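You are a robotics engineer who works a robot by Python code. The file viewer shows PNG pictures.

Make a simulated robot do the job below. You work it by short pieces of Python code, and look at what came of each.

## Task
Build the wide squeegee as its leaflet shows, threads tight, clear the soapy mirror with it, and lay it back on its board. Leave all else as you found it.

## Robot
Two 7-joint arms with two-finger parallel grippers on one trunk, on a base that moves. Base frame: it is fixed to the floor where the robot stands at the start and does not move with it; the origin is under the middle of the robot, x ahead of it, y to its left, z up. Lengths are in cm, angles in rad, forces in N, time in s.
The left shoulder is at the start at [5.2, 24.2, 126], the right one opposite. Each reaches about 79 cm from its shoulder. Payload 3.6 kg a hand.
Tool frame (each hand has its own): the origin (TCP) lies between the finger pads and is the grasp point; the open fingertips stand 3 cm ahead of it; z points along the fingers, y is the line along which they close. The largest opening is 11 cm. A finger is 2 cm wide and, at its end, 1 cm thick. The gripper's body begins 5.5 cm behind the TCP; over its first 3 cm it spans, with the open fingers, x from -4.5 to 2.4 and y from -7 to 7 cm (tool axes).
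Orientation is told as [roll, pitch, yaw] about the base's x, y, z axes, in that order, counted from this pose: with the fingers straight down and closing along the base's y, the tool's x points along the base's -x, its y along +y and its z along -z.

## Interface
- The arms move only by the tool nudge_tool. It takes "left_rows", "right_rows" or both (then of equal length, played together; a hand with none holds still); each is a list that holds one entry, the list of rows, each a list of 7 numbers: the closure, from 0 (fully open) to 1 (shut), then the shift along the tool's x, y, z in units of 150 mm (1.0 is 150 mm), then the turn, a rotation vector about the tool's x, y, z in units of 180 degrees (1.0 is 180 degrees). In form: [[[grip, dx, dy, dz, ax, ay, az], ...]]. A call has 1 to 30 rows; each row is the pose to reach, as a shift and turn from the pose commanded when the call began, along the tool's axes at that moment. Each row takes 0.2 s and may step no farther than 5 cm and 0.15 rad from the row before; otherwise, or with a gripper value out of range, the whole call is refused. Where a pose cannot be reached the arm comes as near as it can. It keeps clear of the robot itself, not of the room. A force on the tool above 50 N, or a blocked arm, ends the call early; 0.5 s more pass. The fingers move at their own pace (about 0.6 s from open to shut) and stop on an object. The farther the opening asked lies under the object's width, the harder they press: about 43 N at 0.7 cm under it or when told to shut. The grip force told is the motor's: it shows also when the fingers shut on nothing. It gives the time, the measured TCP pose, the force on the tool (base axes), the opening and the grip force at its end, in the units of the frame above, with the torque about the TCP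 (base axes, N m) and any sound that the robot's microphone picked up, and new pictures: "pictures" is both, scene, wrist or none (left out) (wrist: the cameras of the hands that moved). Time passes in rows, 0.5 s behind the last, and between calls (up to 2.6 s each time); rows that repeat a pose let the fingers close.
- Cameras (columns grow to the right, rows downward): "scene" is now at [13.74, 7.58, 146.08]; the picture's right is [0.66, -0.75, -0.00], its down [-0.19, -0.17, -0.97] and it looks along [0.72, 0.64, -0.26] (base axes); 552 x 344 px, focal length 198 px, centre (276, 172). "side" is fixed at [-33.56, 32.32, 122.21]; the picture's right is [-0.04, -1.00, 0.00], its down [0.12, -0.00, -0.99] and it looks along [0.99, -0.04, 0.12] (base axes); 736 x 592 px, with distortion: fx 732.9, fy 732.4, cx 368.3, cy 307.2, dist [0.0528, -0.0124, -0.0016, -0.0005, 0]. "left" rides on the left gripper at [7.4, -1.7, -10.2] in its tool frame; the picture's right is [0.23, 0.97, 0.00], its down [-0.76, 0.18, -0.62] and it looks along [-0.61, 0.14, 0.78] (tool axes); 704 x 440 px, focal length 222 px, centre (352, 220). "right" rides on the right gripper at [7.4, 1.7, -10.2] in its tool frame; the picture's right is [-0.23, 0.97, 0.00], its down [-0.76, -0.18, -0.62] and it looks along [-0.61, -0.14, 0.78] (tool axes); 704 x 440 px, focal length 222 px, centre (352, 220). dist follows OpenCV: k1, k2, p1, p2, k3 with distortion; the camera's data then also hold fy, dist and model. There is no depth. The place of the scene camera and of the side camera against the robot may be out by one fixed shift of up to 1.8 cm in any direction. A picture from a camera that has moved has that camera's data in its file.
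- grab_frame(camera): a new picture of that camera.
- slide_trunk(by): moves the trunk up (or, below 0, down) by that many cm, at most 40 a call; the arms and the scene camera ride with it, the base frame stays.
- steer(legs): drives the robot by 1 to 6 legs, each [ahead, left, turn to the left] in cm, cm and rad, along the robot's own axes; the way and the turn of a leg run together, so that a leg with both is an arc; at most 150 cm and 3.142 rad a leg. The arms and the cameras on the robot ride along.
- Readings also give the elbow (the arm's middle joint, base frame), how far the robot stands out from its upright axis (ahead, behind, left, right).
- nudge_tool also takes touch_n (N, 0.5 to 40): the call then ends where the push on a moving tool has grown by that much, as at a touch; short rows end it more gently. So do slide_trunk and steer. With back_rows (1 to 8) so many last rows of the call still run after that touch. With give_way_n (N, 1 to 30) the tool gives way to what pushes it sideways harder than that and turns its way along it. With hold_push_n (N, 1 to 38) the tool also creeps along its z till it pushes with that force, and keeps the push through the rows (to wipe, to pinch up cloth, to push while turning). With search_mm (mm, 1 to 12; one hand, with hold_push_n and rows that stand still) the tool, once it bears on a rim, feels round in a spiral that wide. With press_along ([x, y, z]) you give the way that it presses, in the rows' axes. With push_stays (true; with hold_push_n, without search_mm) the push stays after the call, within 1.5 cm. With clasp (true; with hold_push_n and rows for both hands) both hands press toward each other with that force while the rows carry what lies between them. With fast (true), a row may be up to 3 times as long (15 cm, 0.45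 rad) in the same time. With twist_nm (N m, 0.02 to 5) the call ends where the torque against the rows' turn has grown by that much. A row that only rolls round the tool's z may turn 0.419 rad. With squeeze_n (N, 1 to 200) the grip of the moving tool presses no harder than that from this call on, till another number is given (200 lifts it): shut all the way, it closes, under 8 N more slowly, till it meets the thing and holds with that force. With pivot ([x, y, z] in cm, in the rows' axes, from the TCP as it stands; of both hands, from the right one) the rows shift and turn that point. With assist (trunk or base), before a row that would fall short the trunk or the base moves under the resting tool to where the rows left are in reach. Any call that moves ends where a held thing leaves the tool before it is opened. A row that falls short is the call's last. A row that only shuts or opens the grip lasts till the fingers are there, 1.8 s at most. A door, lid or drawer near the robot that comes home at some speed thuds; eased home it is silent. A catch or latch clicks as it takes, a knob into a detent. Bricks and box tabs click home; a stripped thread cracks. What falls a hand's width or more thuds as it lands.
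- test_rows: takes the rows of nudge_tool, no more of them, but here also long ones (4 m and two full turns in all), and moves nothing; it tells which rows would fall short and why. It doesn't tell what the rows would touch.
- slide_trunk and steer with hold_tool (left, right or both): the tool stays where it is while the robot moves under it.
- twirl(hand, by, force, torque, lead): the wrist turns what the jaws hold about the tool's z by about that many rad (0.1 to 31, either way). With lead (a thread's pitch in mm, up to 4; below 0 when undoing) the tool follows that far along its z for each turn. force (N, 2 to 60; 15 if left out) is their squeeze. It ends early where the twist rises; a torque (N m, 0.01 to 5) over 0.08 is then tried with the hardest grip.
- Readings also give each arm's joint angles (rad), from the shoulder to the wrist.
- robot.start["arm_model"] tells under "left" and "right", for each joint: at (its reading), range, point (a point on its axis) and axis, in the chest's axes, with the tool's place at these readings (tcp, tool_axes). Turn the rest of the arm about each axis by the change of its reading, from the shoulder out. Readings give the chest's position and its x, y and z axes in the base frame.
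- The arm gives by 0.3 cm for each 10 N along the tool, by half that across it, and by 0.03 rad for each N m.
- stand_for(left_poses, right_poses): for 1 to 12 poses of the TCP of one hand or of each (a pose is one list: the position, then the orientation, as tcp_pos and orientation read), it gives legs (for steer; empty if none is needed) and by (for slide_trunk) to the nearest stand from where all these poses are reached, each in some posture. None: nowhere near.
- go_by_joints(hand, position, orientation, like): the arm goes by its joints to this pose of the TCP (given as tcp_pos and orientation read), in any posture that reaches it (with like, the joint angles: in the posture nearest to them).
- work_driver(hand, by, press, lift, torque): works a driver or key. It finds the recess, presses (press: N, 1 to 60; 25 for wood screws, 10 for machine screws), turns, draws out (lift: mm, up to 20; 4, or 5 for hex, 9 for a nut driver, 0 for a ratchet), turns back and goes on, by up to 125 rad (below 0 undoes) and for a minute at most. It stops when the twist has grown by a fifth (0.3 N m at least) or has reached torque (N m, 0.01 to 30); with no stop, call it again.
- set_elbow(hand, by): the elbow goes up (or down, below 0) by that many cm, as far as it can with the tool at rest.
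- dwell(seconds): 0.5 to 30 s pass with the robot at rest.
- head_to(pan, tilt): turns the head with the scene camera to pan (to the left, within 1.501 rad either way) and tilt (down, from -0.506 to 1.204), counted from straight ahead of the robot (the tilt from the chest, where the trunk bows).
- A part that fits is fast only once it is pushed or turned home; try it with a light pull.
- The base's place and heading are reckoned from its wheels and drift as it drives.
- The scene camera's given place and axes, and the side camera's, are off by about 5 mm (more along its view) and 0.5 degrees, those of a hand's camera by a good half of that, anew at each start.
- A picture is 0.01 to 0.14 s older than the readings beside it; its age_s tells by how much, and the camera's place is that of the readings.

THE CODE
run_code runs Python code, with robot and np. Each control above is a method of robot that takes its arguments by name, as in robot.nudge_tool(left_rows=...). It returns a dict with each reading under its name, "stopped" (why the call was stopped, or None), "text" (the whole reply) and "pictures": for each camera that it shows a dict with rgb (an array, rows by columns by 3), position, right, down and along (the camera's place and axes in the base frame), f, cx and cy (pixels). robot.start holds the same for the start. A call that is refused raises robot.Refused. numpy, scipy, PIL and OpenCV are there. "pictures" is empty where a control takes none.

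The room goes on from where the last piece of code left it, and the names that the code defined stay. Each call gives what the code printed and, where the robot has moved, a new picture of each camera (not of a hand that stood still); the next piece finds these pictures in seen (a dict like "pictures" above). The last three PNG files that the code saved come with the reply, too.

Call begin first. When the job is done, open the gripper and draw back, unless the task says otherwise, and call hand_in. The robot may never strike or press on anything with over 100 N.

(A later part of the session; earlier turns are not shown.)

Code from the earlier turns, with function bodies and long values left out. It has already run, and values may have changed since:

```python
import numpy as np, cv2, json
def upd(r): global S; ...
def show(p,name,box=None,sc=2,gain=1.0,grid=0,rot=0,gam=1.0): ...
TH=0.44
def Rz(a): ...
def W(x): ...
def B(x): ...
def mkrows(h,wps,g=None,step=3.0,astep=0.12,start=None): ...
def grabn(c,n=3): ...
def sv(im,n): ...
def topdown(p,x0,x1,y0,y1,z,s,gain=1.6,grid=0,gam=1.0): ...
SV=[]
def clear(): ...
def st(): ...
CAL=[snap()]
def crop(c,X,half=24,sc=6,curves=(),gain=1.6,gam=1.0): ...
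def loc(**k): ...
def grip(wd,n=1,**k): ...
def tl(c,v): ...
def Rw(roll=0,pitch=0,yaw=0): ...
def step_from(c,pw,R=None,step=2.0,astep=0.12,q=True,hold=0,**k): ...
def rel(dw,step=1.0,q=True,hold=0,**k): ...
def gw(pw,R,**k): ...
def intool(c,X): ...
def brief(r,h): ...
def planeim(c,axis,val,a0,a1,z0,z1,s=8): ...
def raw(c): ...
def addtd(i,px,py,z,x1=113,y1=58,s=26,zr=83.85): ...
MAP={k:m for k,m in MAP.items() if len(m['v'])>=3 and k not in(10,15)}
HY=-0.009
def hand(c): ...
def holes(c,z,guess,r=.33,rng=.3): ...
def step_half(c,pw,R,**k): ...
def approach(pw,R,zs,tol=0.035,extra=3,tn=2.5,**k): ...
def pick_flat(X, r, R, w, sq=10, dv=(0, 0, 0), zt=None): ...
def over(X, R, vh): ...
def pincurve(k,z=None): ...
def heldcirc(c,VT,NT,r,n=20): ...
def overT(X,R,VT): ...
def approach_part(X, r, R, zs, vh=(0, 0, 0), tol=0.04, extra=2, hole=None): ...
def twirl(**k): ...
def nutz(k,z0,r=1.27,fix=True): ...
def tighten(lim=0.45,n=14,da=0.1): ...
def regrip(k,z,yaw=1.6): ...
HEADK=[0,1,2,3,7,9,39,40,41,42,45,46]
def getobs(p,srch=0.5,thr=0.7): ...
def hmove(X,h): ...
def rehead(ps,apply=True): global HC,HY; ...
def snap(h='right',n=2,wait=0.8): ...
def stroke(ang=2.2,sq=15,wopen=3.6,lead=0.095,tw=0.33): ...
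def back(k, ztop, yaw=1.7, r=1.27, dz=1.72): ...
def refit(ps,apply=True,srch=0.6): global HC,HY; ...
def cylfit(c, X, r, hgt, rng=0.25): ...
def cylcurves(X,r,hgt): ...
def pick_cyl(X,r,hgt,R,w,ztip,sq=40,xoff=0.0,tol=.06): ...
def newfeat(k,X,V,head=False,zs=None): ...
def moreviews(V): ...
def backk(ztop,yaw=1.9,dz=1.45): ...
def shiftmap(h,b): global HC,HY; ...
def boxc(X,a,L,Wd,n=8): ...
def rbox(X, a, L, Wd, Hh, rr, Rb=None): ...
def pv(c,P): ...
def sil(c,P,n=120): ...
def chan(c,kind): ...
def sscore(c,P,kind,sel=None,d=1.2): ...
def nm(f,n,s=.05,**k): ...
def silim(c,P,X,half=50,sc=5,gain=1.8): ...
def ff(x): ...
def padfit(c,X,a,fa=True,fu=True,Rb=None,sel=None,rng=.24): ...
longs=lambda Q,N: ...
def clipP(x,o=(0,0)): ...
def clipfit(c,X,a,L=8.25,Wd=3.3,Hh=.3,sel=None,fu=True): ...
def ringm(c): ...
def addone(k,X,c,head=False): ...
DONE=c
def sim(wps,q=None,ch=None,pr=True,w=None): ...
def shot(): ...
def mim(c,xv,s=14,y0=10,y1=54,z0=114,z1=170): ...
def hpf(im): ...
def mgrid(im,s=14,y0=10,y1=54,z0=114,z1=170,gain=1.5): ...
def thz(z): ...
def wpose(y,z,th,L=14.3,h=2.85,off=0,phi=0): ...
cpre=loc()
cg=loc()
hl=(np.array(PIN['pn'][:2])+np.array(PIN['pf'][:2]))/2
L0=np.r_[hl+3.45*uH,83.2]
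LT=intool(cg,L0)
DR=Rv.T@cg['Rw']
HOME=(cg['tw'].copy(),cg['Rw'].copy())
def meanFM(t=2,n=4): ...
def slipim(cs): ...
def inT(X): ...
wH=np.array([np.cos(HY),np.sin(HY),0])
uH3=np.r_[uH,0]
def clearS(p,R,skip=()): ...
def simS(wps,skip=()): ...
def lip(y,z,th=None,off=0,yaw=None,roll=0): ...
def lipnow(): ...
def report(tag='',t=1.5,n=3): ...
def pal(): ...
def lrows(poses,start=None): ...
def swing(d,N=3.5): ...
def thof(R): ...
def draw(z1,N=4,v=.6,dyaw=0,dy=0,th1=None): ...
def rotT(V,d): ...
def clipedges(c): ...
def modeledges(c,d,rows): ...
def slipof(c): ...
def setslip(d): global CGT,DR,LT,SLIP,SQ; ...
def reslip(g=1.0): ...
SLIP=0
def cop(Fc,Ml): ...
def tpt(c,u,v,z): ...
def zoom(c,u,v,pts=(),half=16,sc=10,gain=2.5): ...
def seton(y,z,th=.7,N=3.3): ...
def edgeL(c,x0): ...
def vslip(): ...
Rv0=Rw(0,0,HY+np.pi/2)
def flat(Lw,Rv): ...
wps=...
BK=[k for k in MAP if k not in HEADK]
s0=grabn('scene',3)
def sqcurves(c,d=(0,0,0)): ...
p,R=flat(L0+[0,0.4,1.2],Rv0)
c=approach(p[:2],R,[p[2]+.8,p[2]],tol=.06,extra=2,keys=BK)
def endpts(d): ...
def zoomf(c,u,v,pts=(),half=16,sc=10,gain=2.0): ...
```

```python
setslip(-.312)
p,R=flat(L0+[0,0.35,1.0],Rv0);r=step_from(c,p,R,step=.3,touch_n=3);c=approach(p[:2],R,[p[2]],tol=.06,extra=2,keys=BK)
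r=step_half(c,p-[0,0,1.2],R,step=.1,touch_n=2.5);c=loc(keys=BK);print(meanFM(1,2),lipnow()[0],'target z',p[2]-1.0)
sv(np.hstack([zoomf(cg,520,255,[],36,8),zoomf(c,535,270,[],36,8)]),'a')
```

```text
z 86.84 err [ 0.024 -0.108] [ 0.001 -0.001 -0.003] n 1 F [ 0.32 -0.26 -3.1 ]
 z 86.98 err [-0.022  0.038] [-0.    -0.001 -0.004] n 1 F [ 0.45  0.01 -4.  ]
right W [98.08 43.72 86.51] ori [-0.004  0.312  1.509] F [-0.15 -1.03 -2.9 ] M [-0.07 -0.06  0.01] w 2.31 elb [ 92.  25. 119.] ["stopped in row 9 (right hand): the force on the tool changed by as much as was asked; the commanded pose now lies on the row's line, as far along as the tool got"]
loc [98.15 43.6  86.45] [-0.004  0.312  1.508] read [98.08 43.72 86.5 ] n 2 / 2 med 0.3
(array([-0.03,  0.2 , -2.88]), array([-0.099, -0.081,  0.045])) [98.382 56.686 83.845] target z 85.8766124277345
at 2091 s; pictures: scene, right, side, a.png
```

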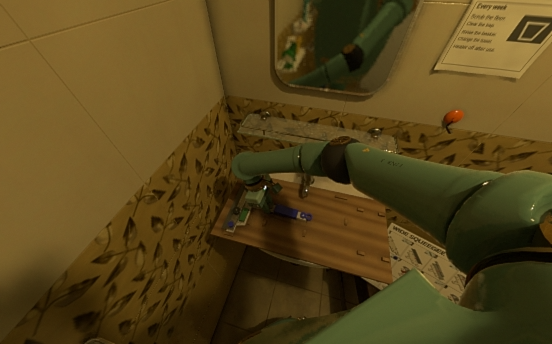

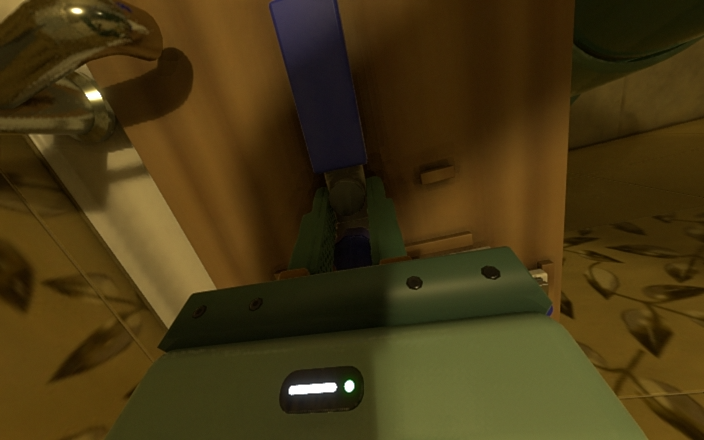

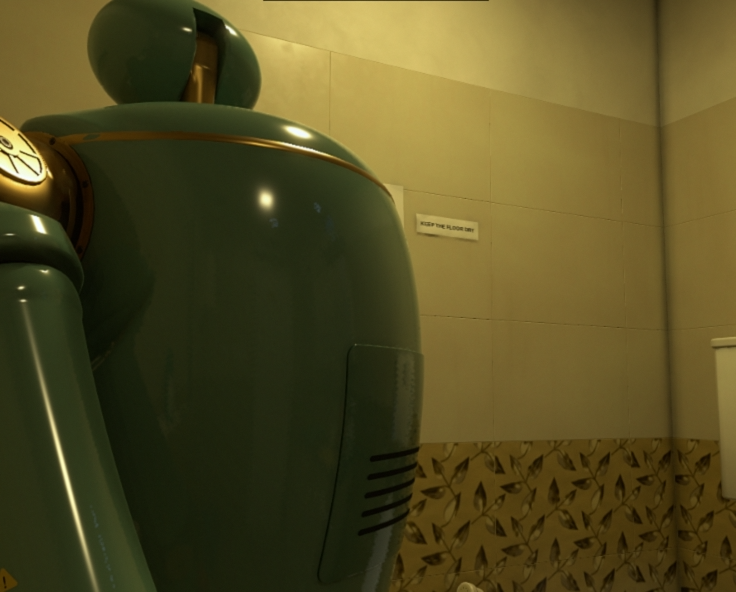

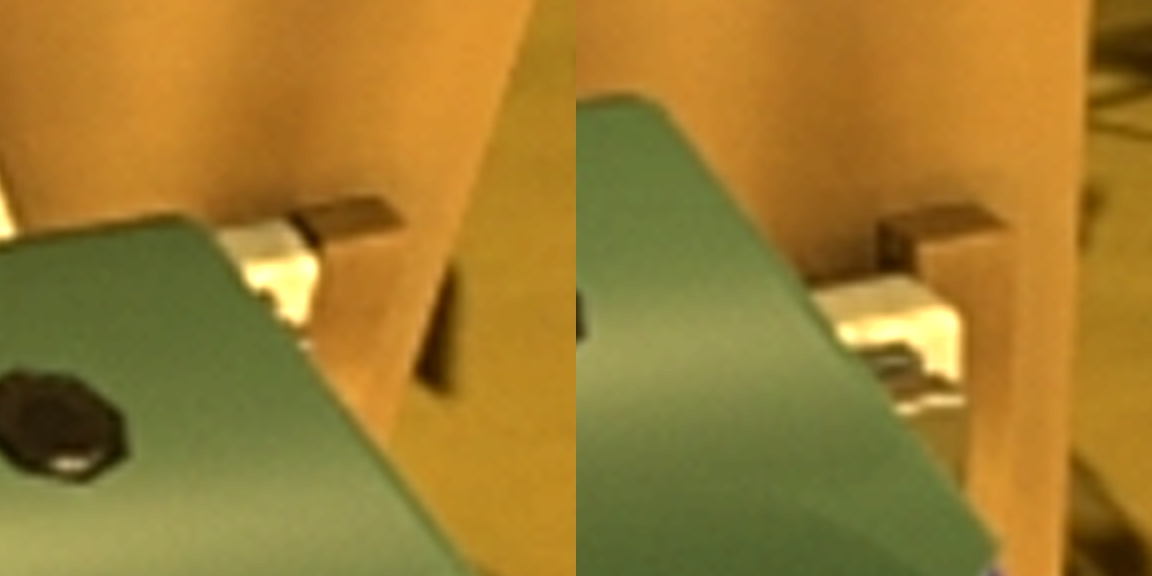

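```python
x0=c['tw'].copy()
for dx in (-.13,-.23,-.33):
    r=rel([0,0,.2],step=.1);c=loc(pr=False,keys=BK)
    r=step_half(c,[x0[0]+dx,x0[1],x0[2]+.15],R,step=.1,hold=1);c=loc(pr=False,keys=BK);print(dx,c['tw']-x0)
    r=step_half(c,[x0[0]+dx,x0[1],85.7],R,step=.1,touch_n=2.5);c=loc(keys=BK);F,M=meanFM(1,2);print(F,M)
    if c['tw'][2]<86.25 or M[1]>.04: break
sv(np.hstack([zoomf(cg,520,255,[],36,8),zoomf(c,535,270,[],36,8)]),'a')
```

```text
-0.13 [-0.094  0.037  0.048]
right W [97.98 43.88 86.48] ori [-0.     0.31   1.509] F [-0.39 -0.37 -2.2 ] M [-0.05  0.08  0.  ] w 2.31 elb [ 92.  25. 118.] ["stopped in row 3 (right hand): the force on the tool changed by as much as was asked; the commanded pose now lies on the row's line, as far along as the tool got"]
loc [98.01 43.77 86.45] [-0.001  0.31   1.508] read [97.99 43.87 86.48] n 1 / 2 med 1.4000000000000001
[ 0.05  0.12 -2.11] [-0.038  0.001 -0.015]
-0.23 [-0.261 -0.029  0.047]
right W [97.93 43.55 86.35] ori [0.001 0.308 1.506] F [-0.94 -0.11 -3.  ] M [-0.    0.01 -0.02] w 2.31 elb [ 93.  25. 119.] ["stopped in row 4 (right hand): the force on the tool changed by as much as was asked; the commanded pose now lies on the row's line, as far along as the tool got"]
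loc [97.98 43.54 86.45] [0.    0.307 1.501] read [97.95 43.56 86.36] n 1 / 2 med 1.35
[ 0.    0.14 -1.92] [-0.028 -0.059 -0.01 ]
-0.33 [-0.344  0.088  0.081]
right W [97.79 43.79 86.35] ori [-0.     0.309  1.499] F [ 0.04  0.09 -2.8 ] M [-0.08  0.04 -0.02] w 2.31 elb [ 92.  25. 119.] ["stopped in row 5 (right hand): the force on the tool changed by as much as was asked; the commanded pose now lies on the row's line, as far along as the tool got"]
loc [97.73 43.65 86.43] [-0.002  0.307  1.506] read [97.78 43.64 86.41] n 1 / 1 med 0.0
[ 0.42 -0.52 -1.78] [0.004 0.197 0.04 ]
at 2110 s; pictures: scene, right, side, a.png
```

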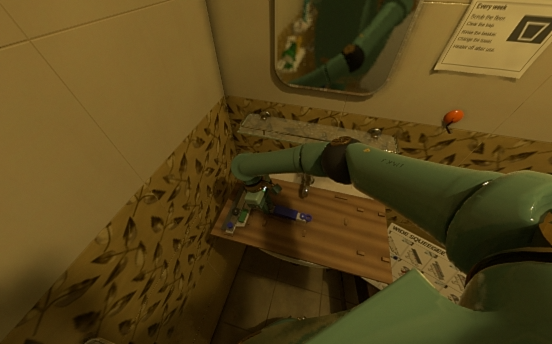

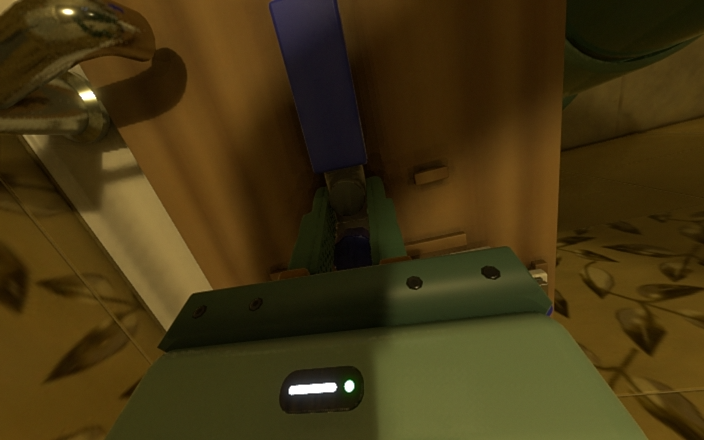

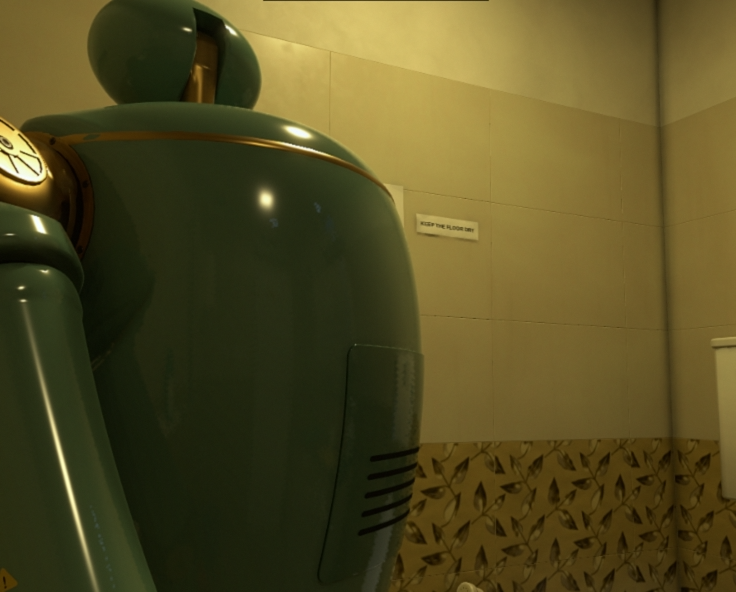

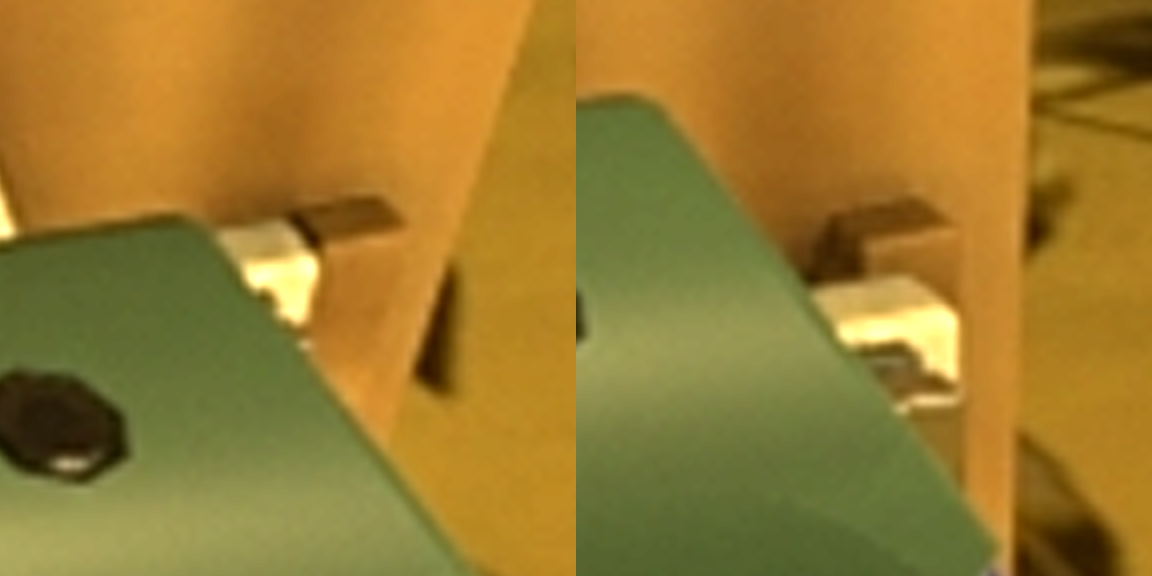

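```python
tg=np.array([x0[0]+.0,x0[1]-.38])
r=rel([0,0,.35],step=.1);c=loc(pr=False,keys=BK)
c=approach(tg,R,[86.8],tol=.05,extra=3,keys=BK)
ims=[zoomf(cg,520,255,[],30,7),zoomf(c,535,270,[],30,7)]
r=step_half(c,[tg[0],tg[1],85.7],R,step=.1,touch_n=2.5);c=loc(keys=BK);F,M=meanFM(1,2);print(F,M)
sv(np.hstack(ims+[zoomf(c,535,270,[],30,7)]),'a')
```

```text
z 86.74 err [0.058 0.012] [-0.001  0.001  0.005] n 1 F [ 0.09  0.18 -3.7 ]
 z 86.87 err [ 0.051 -0.025] [0.    0.001 0.004] n 1 F [ 1.22 -0.69 -3.4 ]
 z 86.72 err [ 0.055 -0.101] [ 0.004  0.001 -0.005] n 1 F [ 0.03  0.54 -3.2 ]
 z 86.86 err [-0.091 -0.035] [-0.001 -0.003  0.004] n 1 F [ 0.17  0.36 -3.6 ]
right W [98.23 43.23 86.55] ori [-0.001  0.311  1.499] F [ 0.57  0.28 -1.7 ] M [-0.04 -0.    0.03] w 2.31 elb [ 93.  24. 119.] ["stopped in row 7 (right hand): the force on the tool changed by as much as was asked; the commanded pose now lies on the row's line, as far along as the tool got"]
loc [98.23 43.15 86.49] [-0.001  0.311  1.5  ] read [98.24 43.22 86.55] n 1 / 1 med 0.1
[-0.28  0.16 -1.74] [-0.056  0.021  0.04 ]
at 2123 s; pictures: scene, right, side, a.png
```

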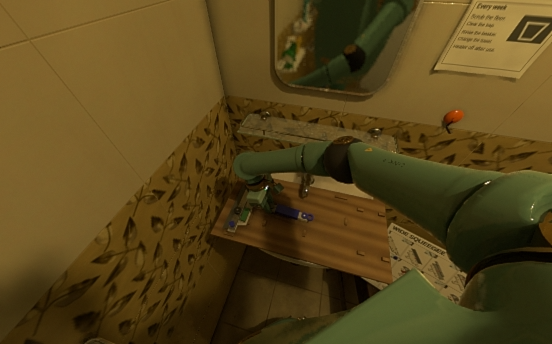

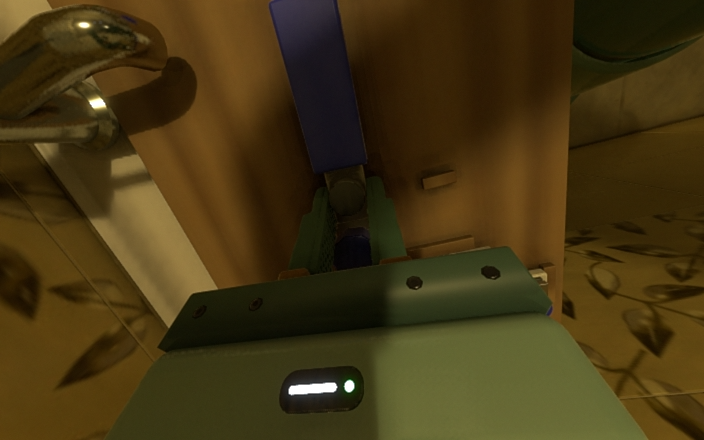

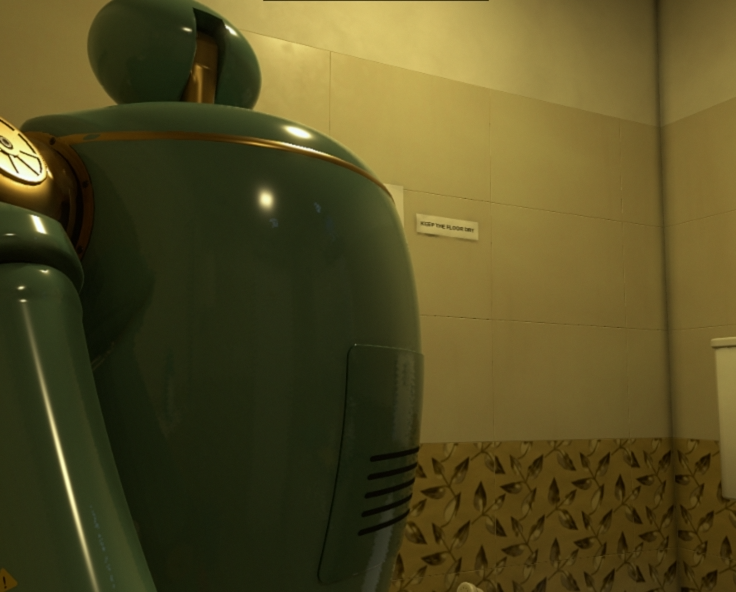

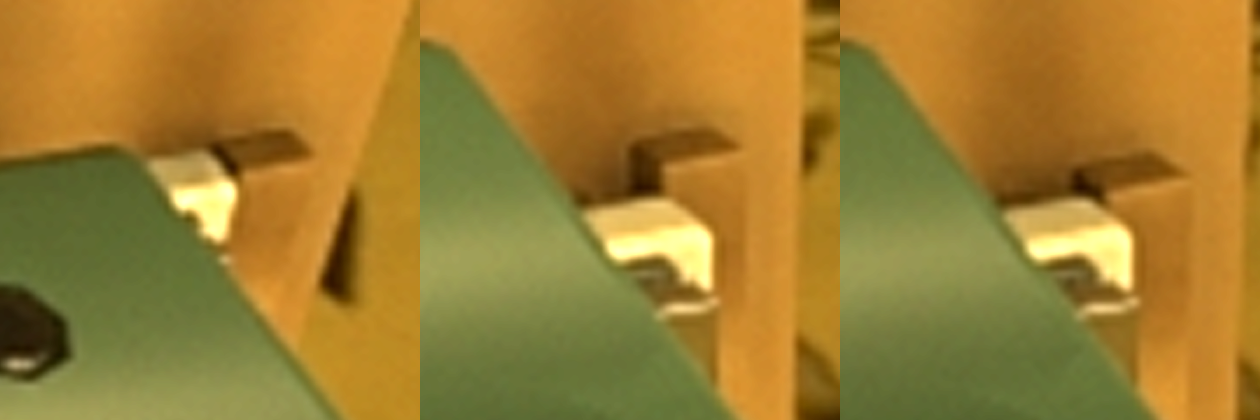

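```python
import inspect
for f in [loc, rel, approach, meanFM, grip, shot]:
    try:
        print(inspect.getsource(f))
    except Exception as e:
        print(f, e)
print(st())
g=robot.grab_frame(camera='right')
print(type(g), list(g.keys()) if isinstance(g,dict) else None)
```

```text
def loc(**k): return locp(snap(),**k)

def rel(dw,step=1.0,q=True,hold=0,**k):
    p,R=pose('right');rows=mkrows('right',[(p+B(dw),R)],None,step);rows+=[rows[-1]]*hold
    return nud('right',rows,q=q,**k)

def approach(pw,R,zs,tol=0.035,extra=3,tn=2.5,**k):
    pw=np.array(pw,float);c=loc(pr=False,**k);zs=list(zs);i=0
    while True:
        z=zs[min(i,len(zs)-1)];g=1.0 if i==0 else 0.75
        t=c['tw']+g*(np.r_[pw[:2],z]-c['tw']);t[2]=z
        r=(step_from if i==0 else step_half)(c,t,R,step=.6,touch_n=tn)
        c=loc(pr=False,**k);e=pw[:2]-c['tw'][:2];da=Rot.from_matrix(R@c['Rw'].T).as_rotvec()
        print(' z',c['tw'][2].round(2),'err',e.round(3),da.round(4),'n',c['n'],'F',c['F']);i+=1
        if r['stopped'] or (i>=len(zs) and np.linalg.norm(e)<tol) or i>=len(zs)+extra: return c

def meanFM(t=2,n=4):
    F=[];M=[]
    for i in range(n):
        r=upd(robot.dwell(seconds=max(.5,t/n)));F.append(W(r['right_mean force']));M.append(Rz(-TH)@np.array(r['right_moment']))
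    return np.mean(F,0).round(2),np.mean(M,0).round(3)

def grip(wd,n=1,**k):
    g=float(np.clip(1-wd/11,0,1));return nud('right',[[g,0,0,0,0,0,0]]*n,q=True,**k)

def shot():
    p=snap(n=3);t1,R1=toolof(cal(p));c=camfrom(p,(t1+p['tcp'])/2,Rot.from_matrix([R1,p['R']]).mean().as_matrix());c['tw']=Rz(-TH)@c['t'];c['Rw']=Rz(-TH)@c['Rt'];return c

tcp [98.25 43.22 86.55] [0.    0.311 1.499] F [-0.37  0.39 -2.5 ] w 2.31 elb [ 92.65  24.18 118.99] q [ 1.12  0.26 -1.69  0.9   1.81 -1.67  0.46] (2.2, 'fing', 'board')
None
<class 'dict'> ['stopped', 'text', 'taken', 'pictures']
at 2123 s; pictures: none, as the robot has not moved
```

```python
from PIL import Image
g=robot.grab_frame(camera='right')
im=g['pictures']['right']['rgb']
Image.fromarray(im).resize((1408,880),Image.LANCZOS).save('a.png')
g2=robot.grab_frame(camera='scene')
im2=g2['pictures']['scene']['rgb']
Image.fromarray(im2).resize((1104,688),Image.LANCZOS).save('b.png')
print(BK, HOME, L0, HY)
```

```text
[16, 17, 18, 19, 48, 50, 51, 73, 74] (array([98.057, 42.686, 85.974]), array([[-0.067, -0.998,  0.002],
       [-0.998,  0.067, -0.002],
       [ 0.002, -0.003, -1.   ]])) [98.472 56.261 83.2  ] -0.013980758172987186
at 2123 s; pictures: a.png, b.png
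```

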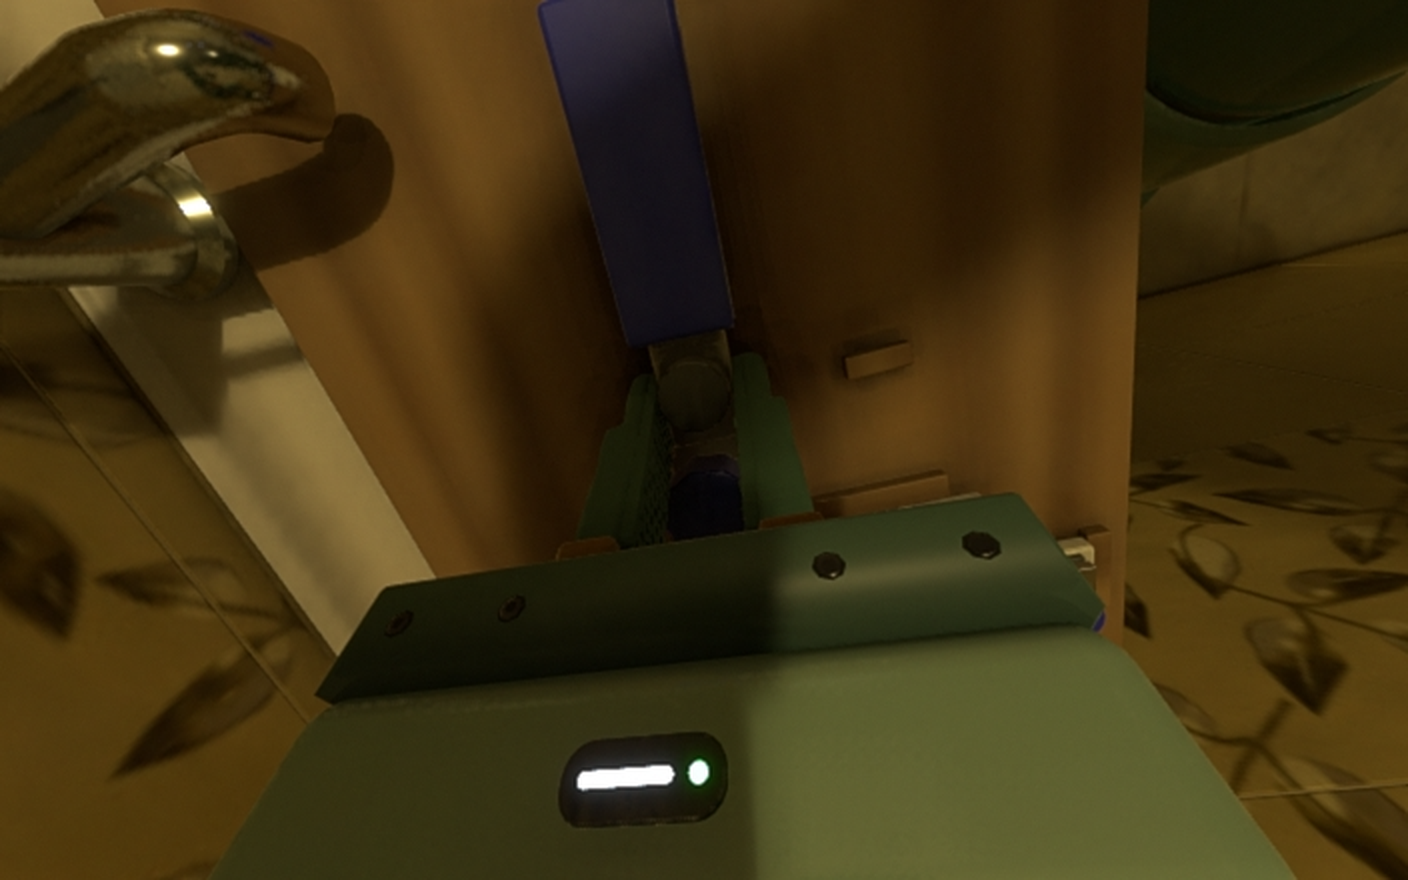

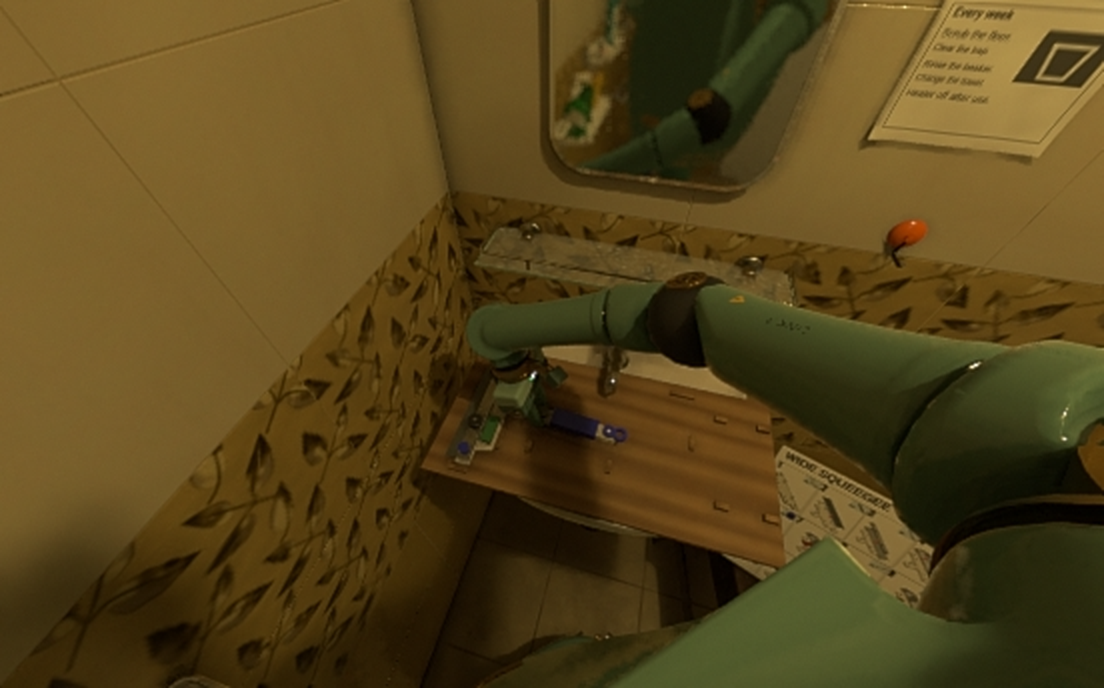

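```python
p=grabn('right',8)
im=p['rgb'].astype(float)
sub=im[210:340,390:580]
sub=np.clip(255*(sub*1.8/255)**0.8,0,255).astype(np.uint8)
Image.fromarray(sub).resize((190*7,130*7),Image.BICUBIC).save('a.png')
ps=grabn('scene',10)
sub=ps['rgb'].astype(float)[165:250,200:325]
sub=np.clip(255*(sub*1.8/255)**0.8,0,255).astype(np.uint8)
Image.fromarray(sub).resize((125*10,85*10),Image.BICUBIC).save('b.png')
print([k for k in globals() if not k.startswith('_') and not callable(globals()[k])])
```

```text
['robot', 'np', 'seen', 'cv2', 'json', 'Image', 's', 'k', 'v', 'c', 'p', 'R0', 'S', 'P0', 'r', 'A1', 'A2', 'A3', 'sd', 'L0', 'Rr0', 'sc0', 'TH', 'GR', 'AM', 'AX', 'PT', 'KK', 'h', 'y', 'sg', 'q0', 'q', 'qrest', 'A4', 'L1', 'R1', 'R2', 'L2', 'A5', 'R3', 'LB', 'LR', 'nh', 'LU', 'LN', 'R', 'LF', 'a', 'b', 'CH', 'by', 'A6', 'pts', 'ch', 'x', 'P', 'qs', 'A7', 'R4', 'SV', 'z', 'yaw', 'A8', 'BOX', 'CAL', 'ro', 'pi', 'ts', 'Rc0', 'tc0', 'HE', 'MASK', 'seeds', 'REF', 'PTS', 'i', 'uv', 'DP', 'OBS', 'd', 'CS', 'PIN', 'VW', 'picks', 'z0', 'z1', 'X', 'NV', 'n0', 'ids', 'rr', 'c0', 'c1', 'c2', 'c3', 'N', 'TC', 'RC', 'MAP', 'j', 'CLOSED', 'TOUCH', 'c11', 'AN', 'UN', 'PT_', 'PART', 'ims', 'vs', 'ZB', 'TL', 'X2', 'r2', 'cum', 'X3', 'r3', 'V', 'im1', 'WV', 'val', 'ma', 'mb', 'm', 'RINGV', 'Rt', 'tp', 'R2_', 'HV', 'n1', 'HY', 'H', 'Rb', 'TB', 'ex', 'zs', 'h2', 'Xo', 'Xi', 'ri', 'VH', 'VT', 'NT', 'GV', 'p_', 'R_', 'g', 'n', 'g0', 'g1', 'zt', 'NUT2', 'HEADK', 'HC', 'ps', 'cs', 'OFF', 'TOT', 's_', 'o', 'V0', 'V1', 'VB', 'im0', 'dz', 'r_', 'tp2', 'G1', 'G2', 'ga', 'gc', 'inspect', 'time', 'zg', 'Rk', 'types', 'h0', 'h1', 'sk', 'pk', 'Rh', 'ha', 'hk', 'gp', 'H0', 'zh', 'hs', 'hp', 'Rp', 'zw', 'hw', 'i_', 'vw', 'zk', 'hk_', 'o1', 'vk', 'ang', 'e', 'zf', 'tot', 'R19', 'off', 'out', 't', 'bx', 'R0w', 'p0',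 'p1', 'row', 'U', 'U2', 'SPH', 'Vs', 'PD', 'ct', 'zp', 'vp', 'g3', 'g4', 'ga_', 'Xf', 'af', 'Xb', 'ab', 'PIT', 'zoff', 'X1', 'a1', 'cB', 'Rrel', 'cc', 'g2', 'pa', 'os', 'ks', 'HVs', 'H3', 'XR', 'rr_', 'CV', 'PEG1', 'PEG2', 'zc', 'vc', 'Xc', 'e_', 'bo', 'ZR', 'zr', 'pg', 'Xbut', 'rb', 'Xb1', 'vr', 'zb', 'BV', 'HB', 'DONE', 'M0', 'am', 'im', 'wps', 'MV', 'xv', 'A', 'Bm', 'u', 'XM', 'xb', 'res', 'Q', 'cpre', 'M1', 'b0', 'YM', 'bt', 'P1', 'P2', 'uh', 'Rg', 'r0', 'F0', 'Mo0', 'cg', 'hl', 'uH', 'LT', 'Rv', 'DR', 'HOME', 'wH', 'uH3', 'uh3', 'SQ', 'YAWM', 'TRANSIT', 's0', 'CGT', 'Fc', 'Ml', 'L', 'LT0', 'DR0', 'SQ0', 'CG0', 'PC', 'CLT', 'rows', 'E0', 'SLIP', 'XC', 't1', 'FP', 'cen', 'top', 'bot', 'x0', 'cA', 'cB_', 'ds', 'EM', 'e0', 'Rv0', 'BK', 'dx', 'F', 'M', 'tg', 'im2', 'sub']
at 2123 s; pictures: a.png, b.png
```

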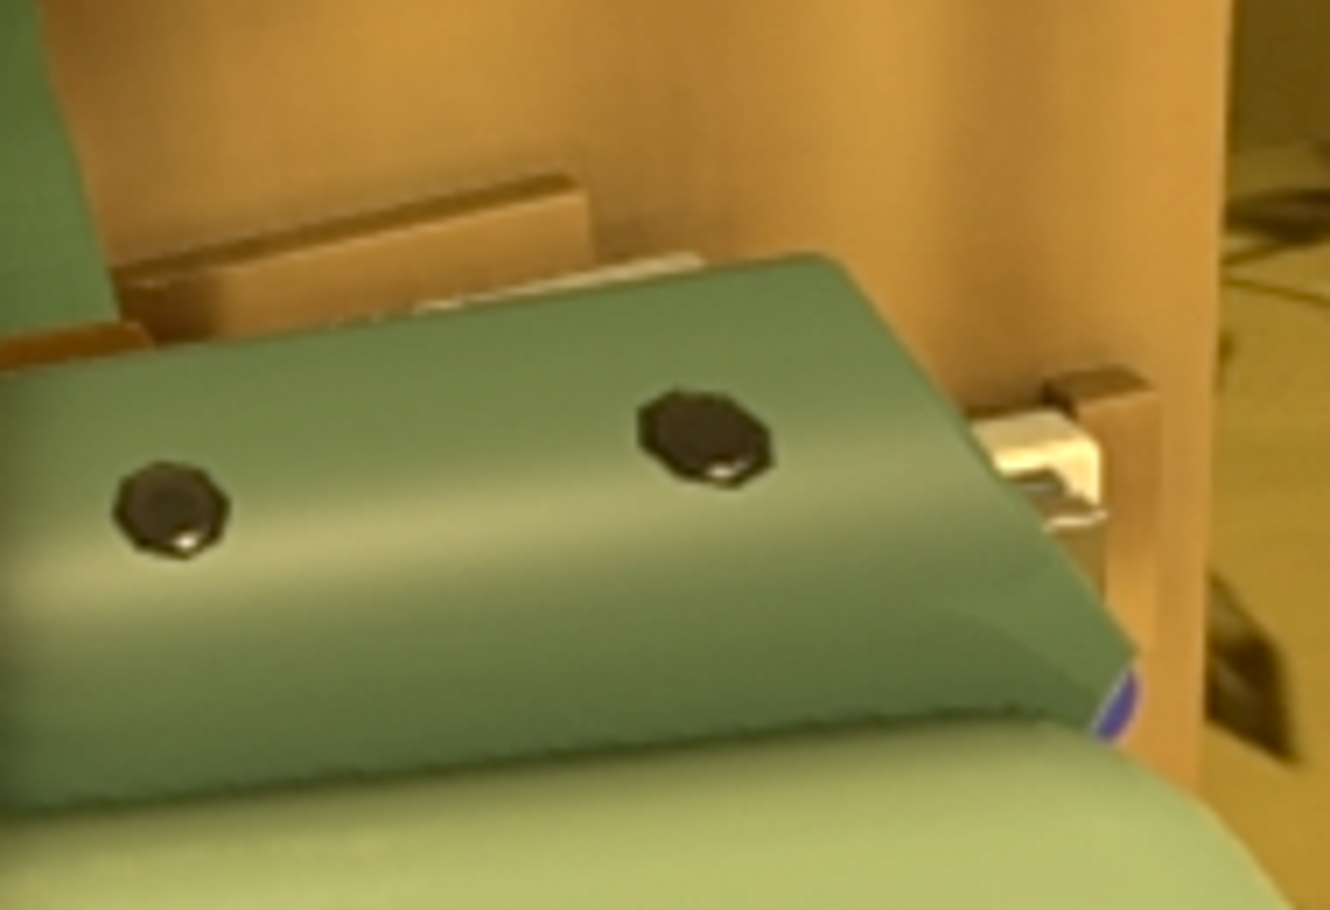

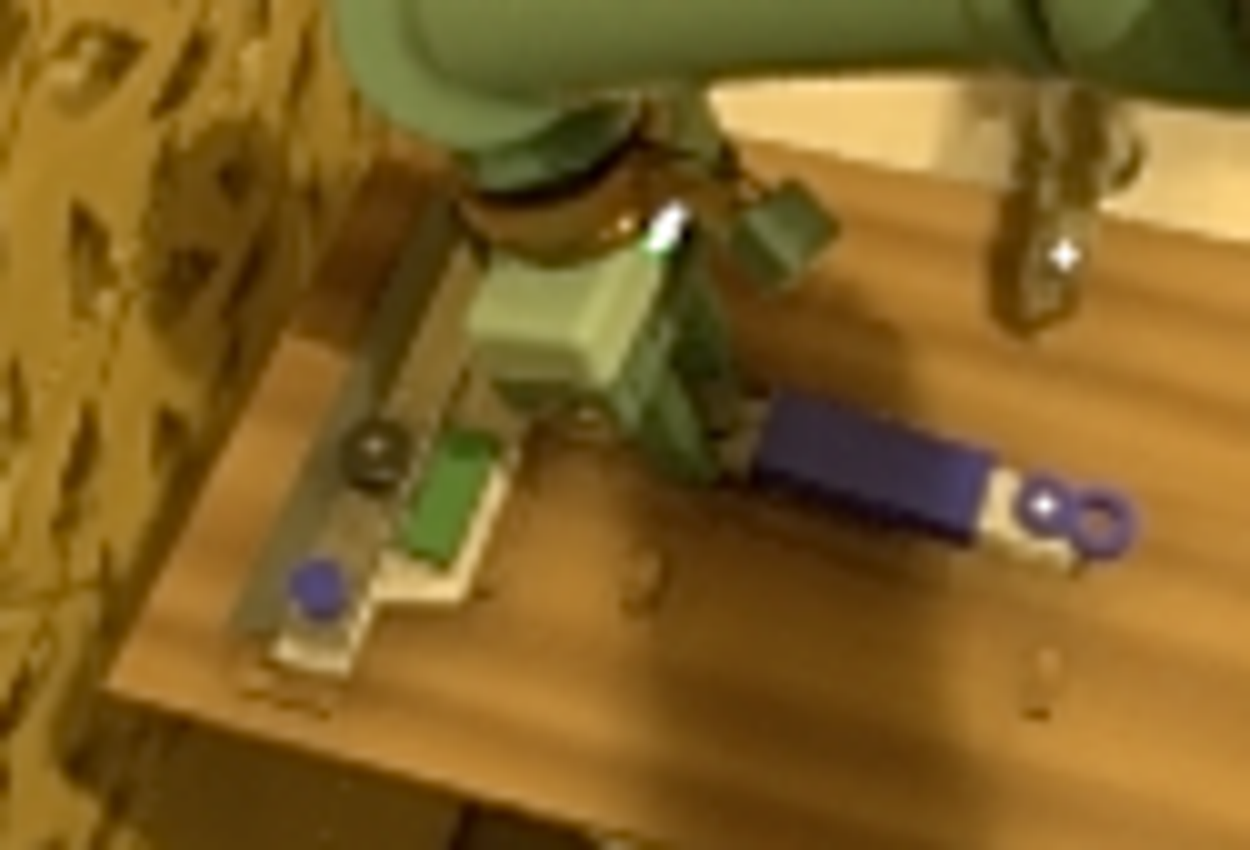

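```python
def desc(x):
    if isinstance(x,dict):
        if 'rgb' in x: return 'pic@'+str(W(x['position']).round(1))
        return {k:desc(v) for k,v in list(x.items())[:8]}
    if isinstance(x,(list,tuple)): return [desc(v) for v in x[:10]]
    return type(x).__name__
for n_ in ['DONE','EM','e0','E0','cA','cB_','HB','cg','cpre']:
    print(n_,desc(globals()[n_]))
```

```text
DONE pic@[ 88.9  43.  109.9]
EM ndarray
e0 float64
E0 ndarray
cA pic@[ 92.2  37.8 140.5]
cB_ pic@[ 94.3  37.9 156.7]
HB float
cg pic@[95.5 34.9 96.6]
cpre pic@[ 93.   35.3 107.5]
at 2123 s; pictures: none, as the robot has not moved
```

```python
sv(topdown(DONE,84,114,22,60,83.8,28,gain=1.8,grid=2,gam=.8),'a')
sv(topdown(cpre,84,114,22,60,83.8,28,gain=1.8,grid=2,gam=.8),'b')
pn=shot()
sv(topdown(pn,84,114,22,60,83.8,28,gain=1.8,grid=2,gam=.8),'c')
```

```text
at 2124 s; pictures: scene, side, a.png, b.png, c.png
```

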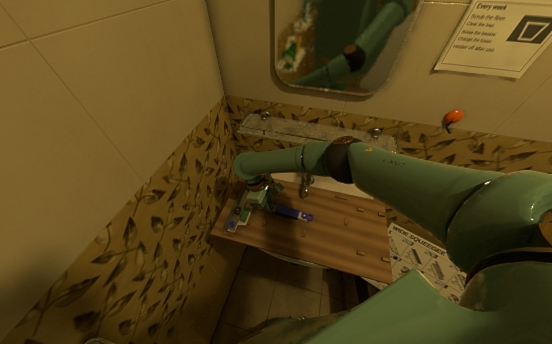

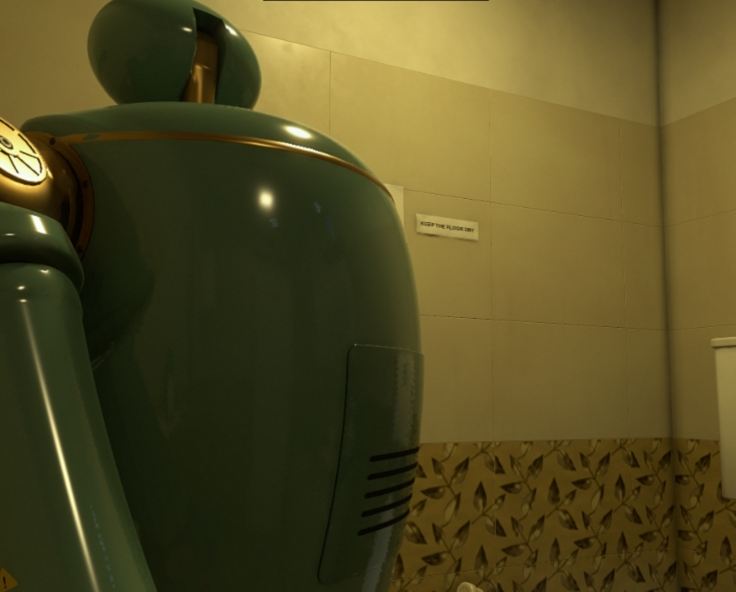

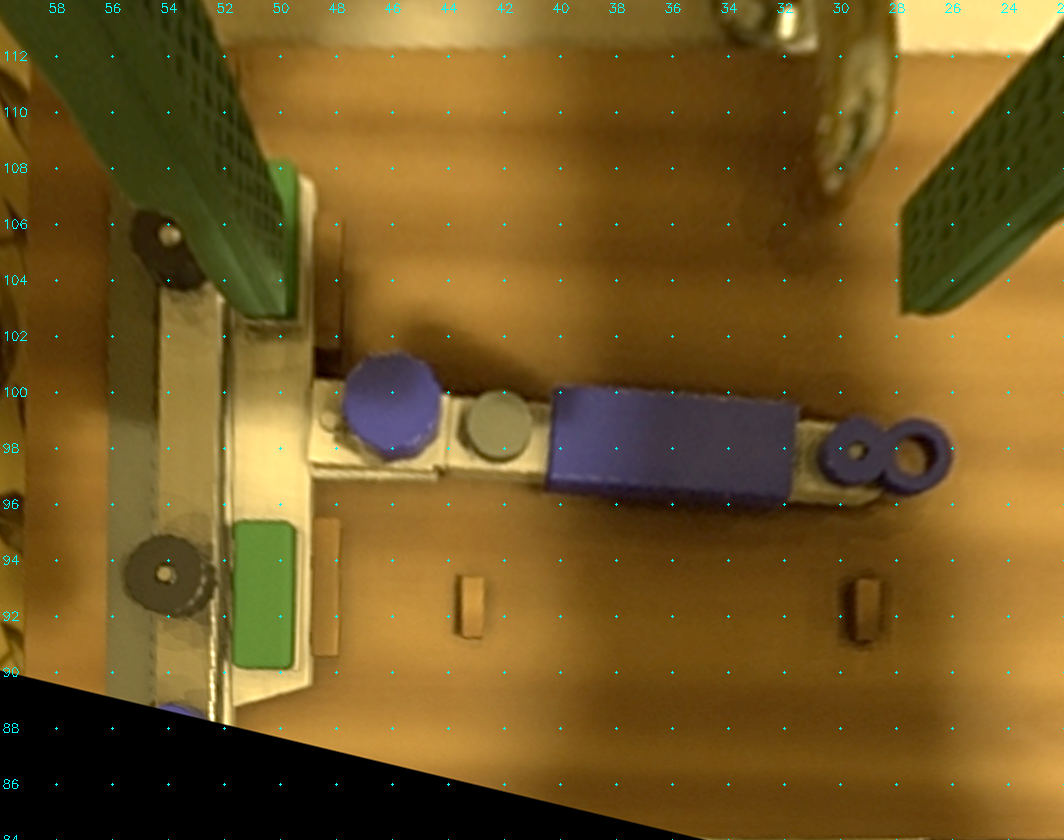

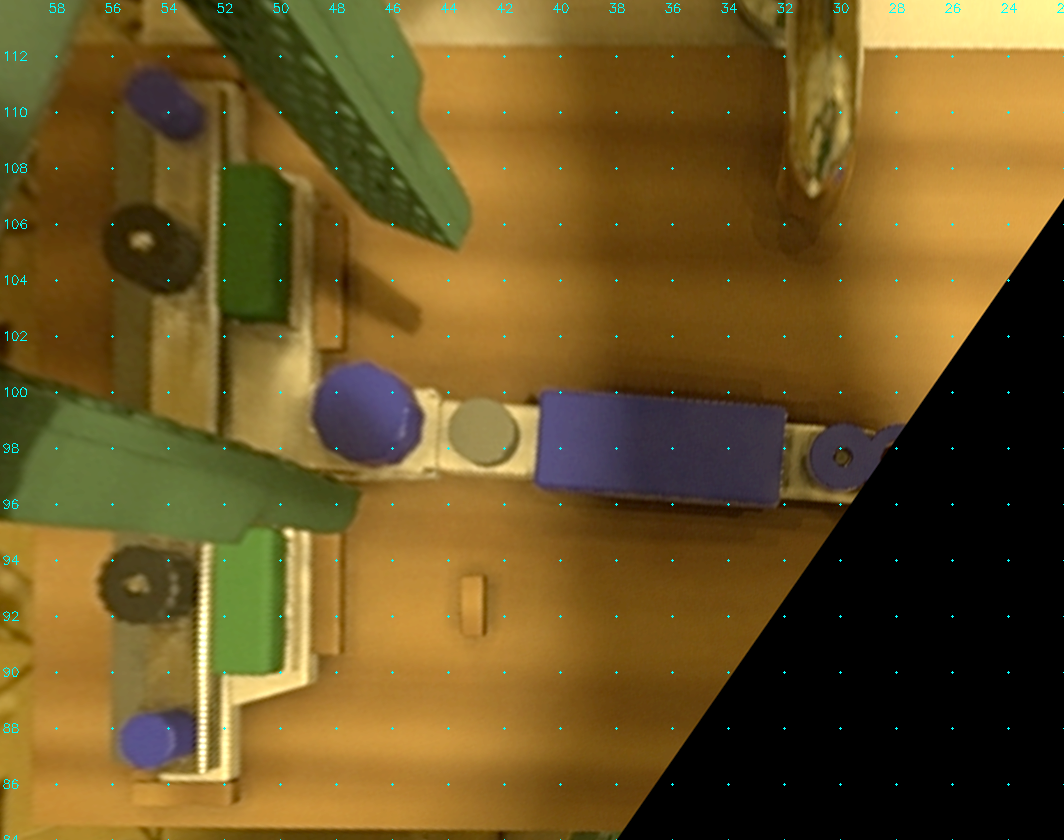

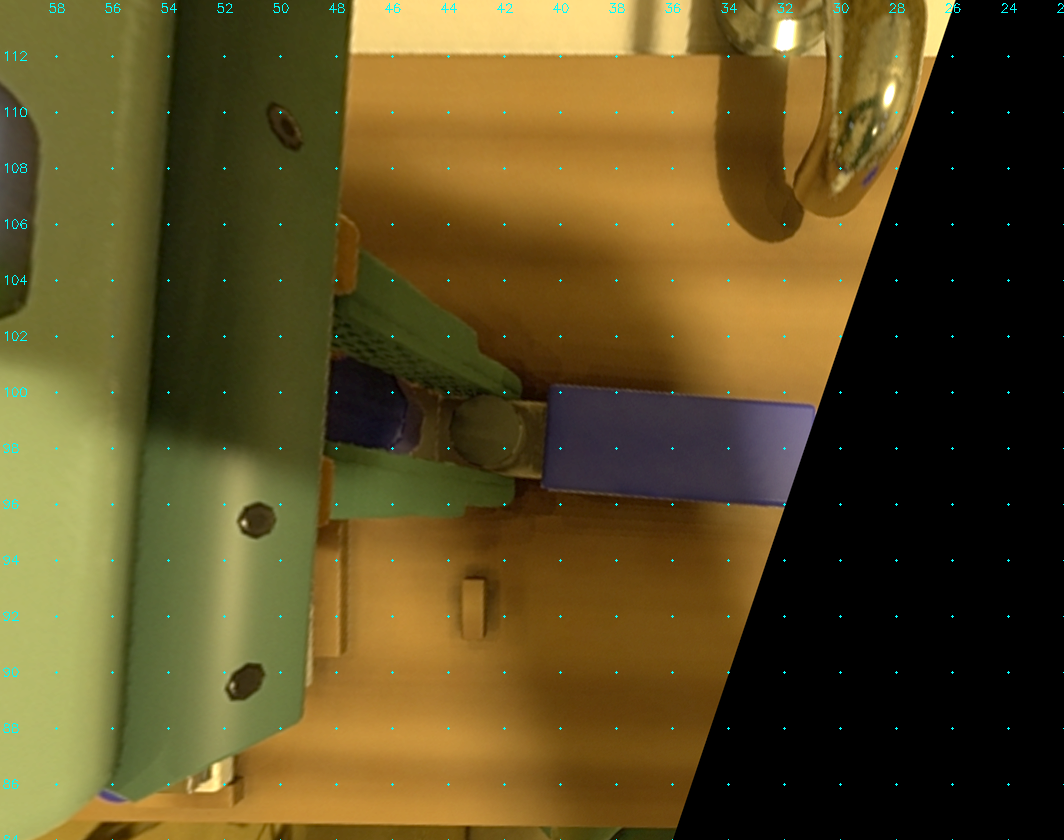

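```python
def allpics(x,path):
    if isinstance(x,dict):
        if 'rgb' in x and 'position' in x: yield path,x
        else:
            for k,v in x.items(): yield from allpics(v,path+'[%r]'%(k,))
    elif isinstance(x,(list,tuple)):
        for i,v in enumerate(x): yield from allpics(v,path+'[%d]'%i)
seenid=set();LST=[]
for n_ in list(globals()):
    if n_ in('MAP','LST','seenid') or n_.startswith('_'): continue
    for pa_,x_ in allpics(globals()[n_],n_):
        if id(x_['rgb']) in seenid: continue
        seenid.add(id(x_['rgb']))
        w_=W(np.array(x_['position']))
        if x_['rgb'].shape[1]==704 and w_[2]<115 and w_[1]>42: LST.append((pa_,x_));print(pa_,w_.round(1),end=' | ')
```

```text
SV[3] [ 84.8  43.4 107.2] | SV[4] [ 84.5  51.7 107.1] | CAL[0] [ 80.1  47.4 109.3] | CAL[1] [ 86.9  51.9 103. ] | CAL[2] [ 91.6  51.3 102.6] | CAL[3] [ 91.5  48.7 100.1] | CAL[4] [ 92.2  44.2 102.2] | CAL[5] [ 96.4  42.7 102.2] | CAL[7] [100.6  42.3 102.1] | CAL[8] [103.5  47.4 102.4] | CAL[18] [ 87.2  56.1 100.1] | CAL[19] [ 90.8  56.3 101.2] | CAL[20] [90.5 56.1 99.7] | CAL[21] [ 94.7  55.  100. ] | CAL[22] [92.6 49.6 97.8] | CAL[23] [100.1  48.7 100. ] | cs[2] [ 91.2  49.  103.5] | DONE [ 88.9  43.  109.9] |
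at 2124 s; pictures: none, as the robot has not moved
```

```python
sv(np.hstack([topdown(x_,84,114,44,60,83.5,28,gain=1.8,grid=2,gam=.8) for x_ in [SV[4],CAL[1],CAL[2]]]),'a')
sv(np.hstack([topdown(x_,84,114,44,60,83.5,28,gain=1.8,grid=2,gam=.8) for x_ in [CAL[18],CAL[19],CAL[21]]]),'b')
sv(cv2.resize(np.clip(CAL[19]['rgb']*1.7,0,255).astype(np.uint8),None,fx=2,fy=2,interpolation=cv2.INTER_CUBIC),'c')
```

```text
at 2124 s; pictures: a.png, b.png, c.png
```

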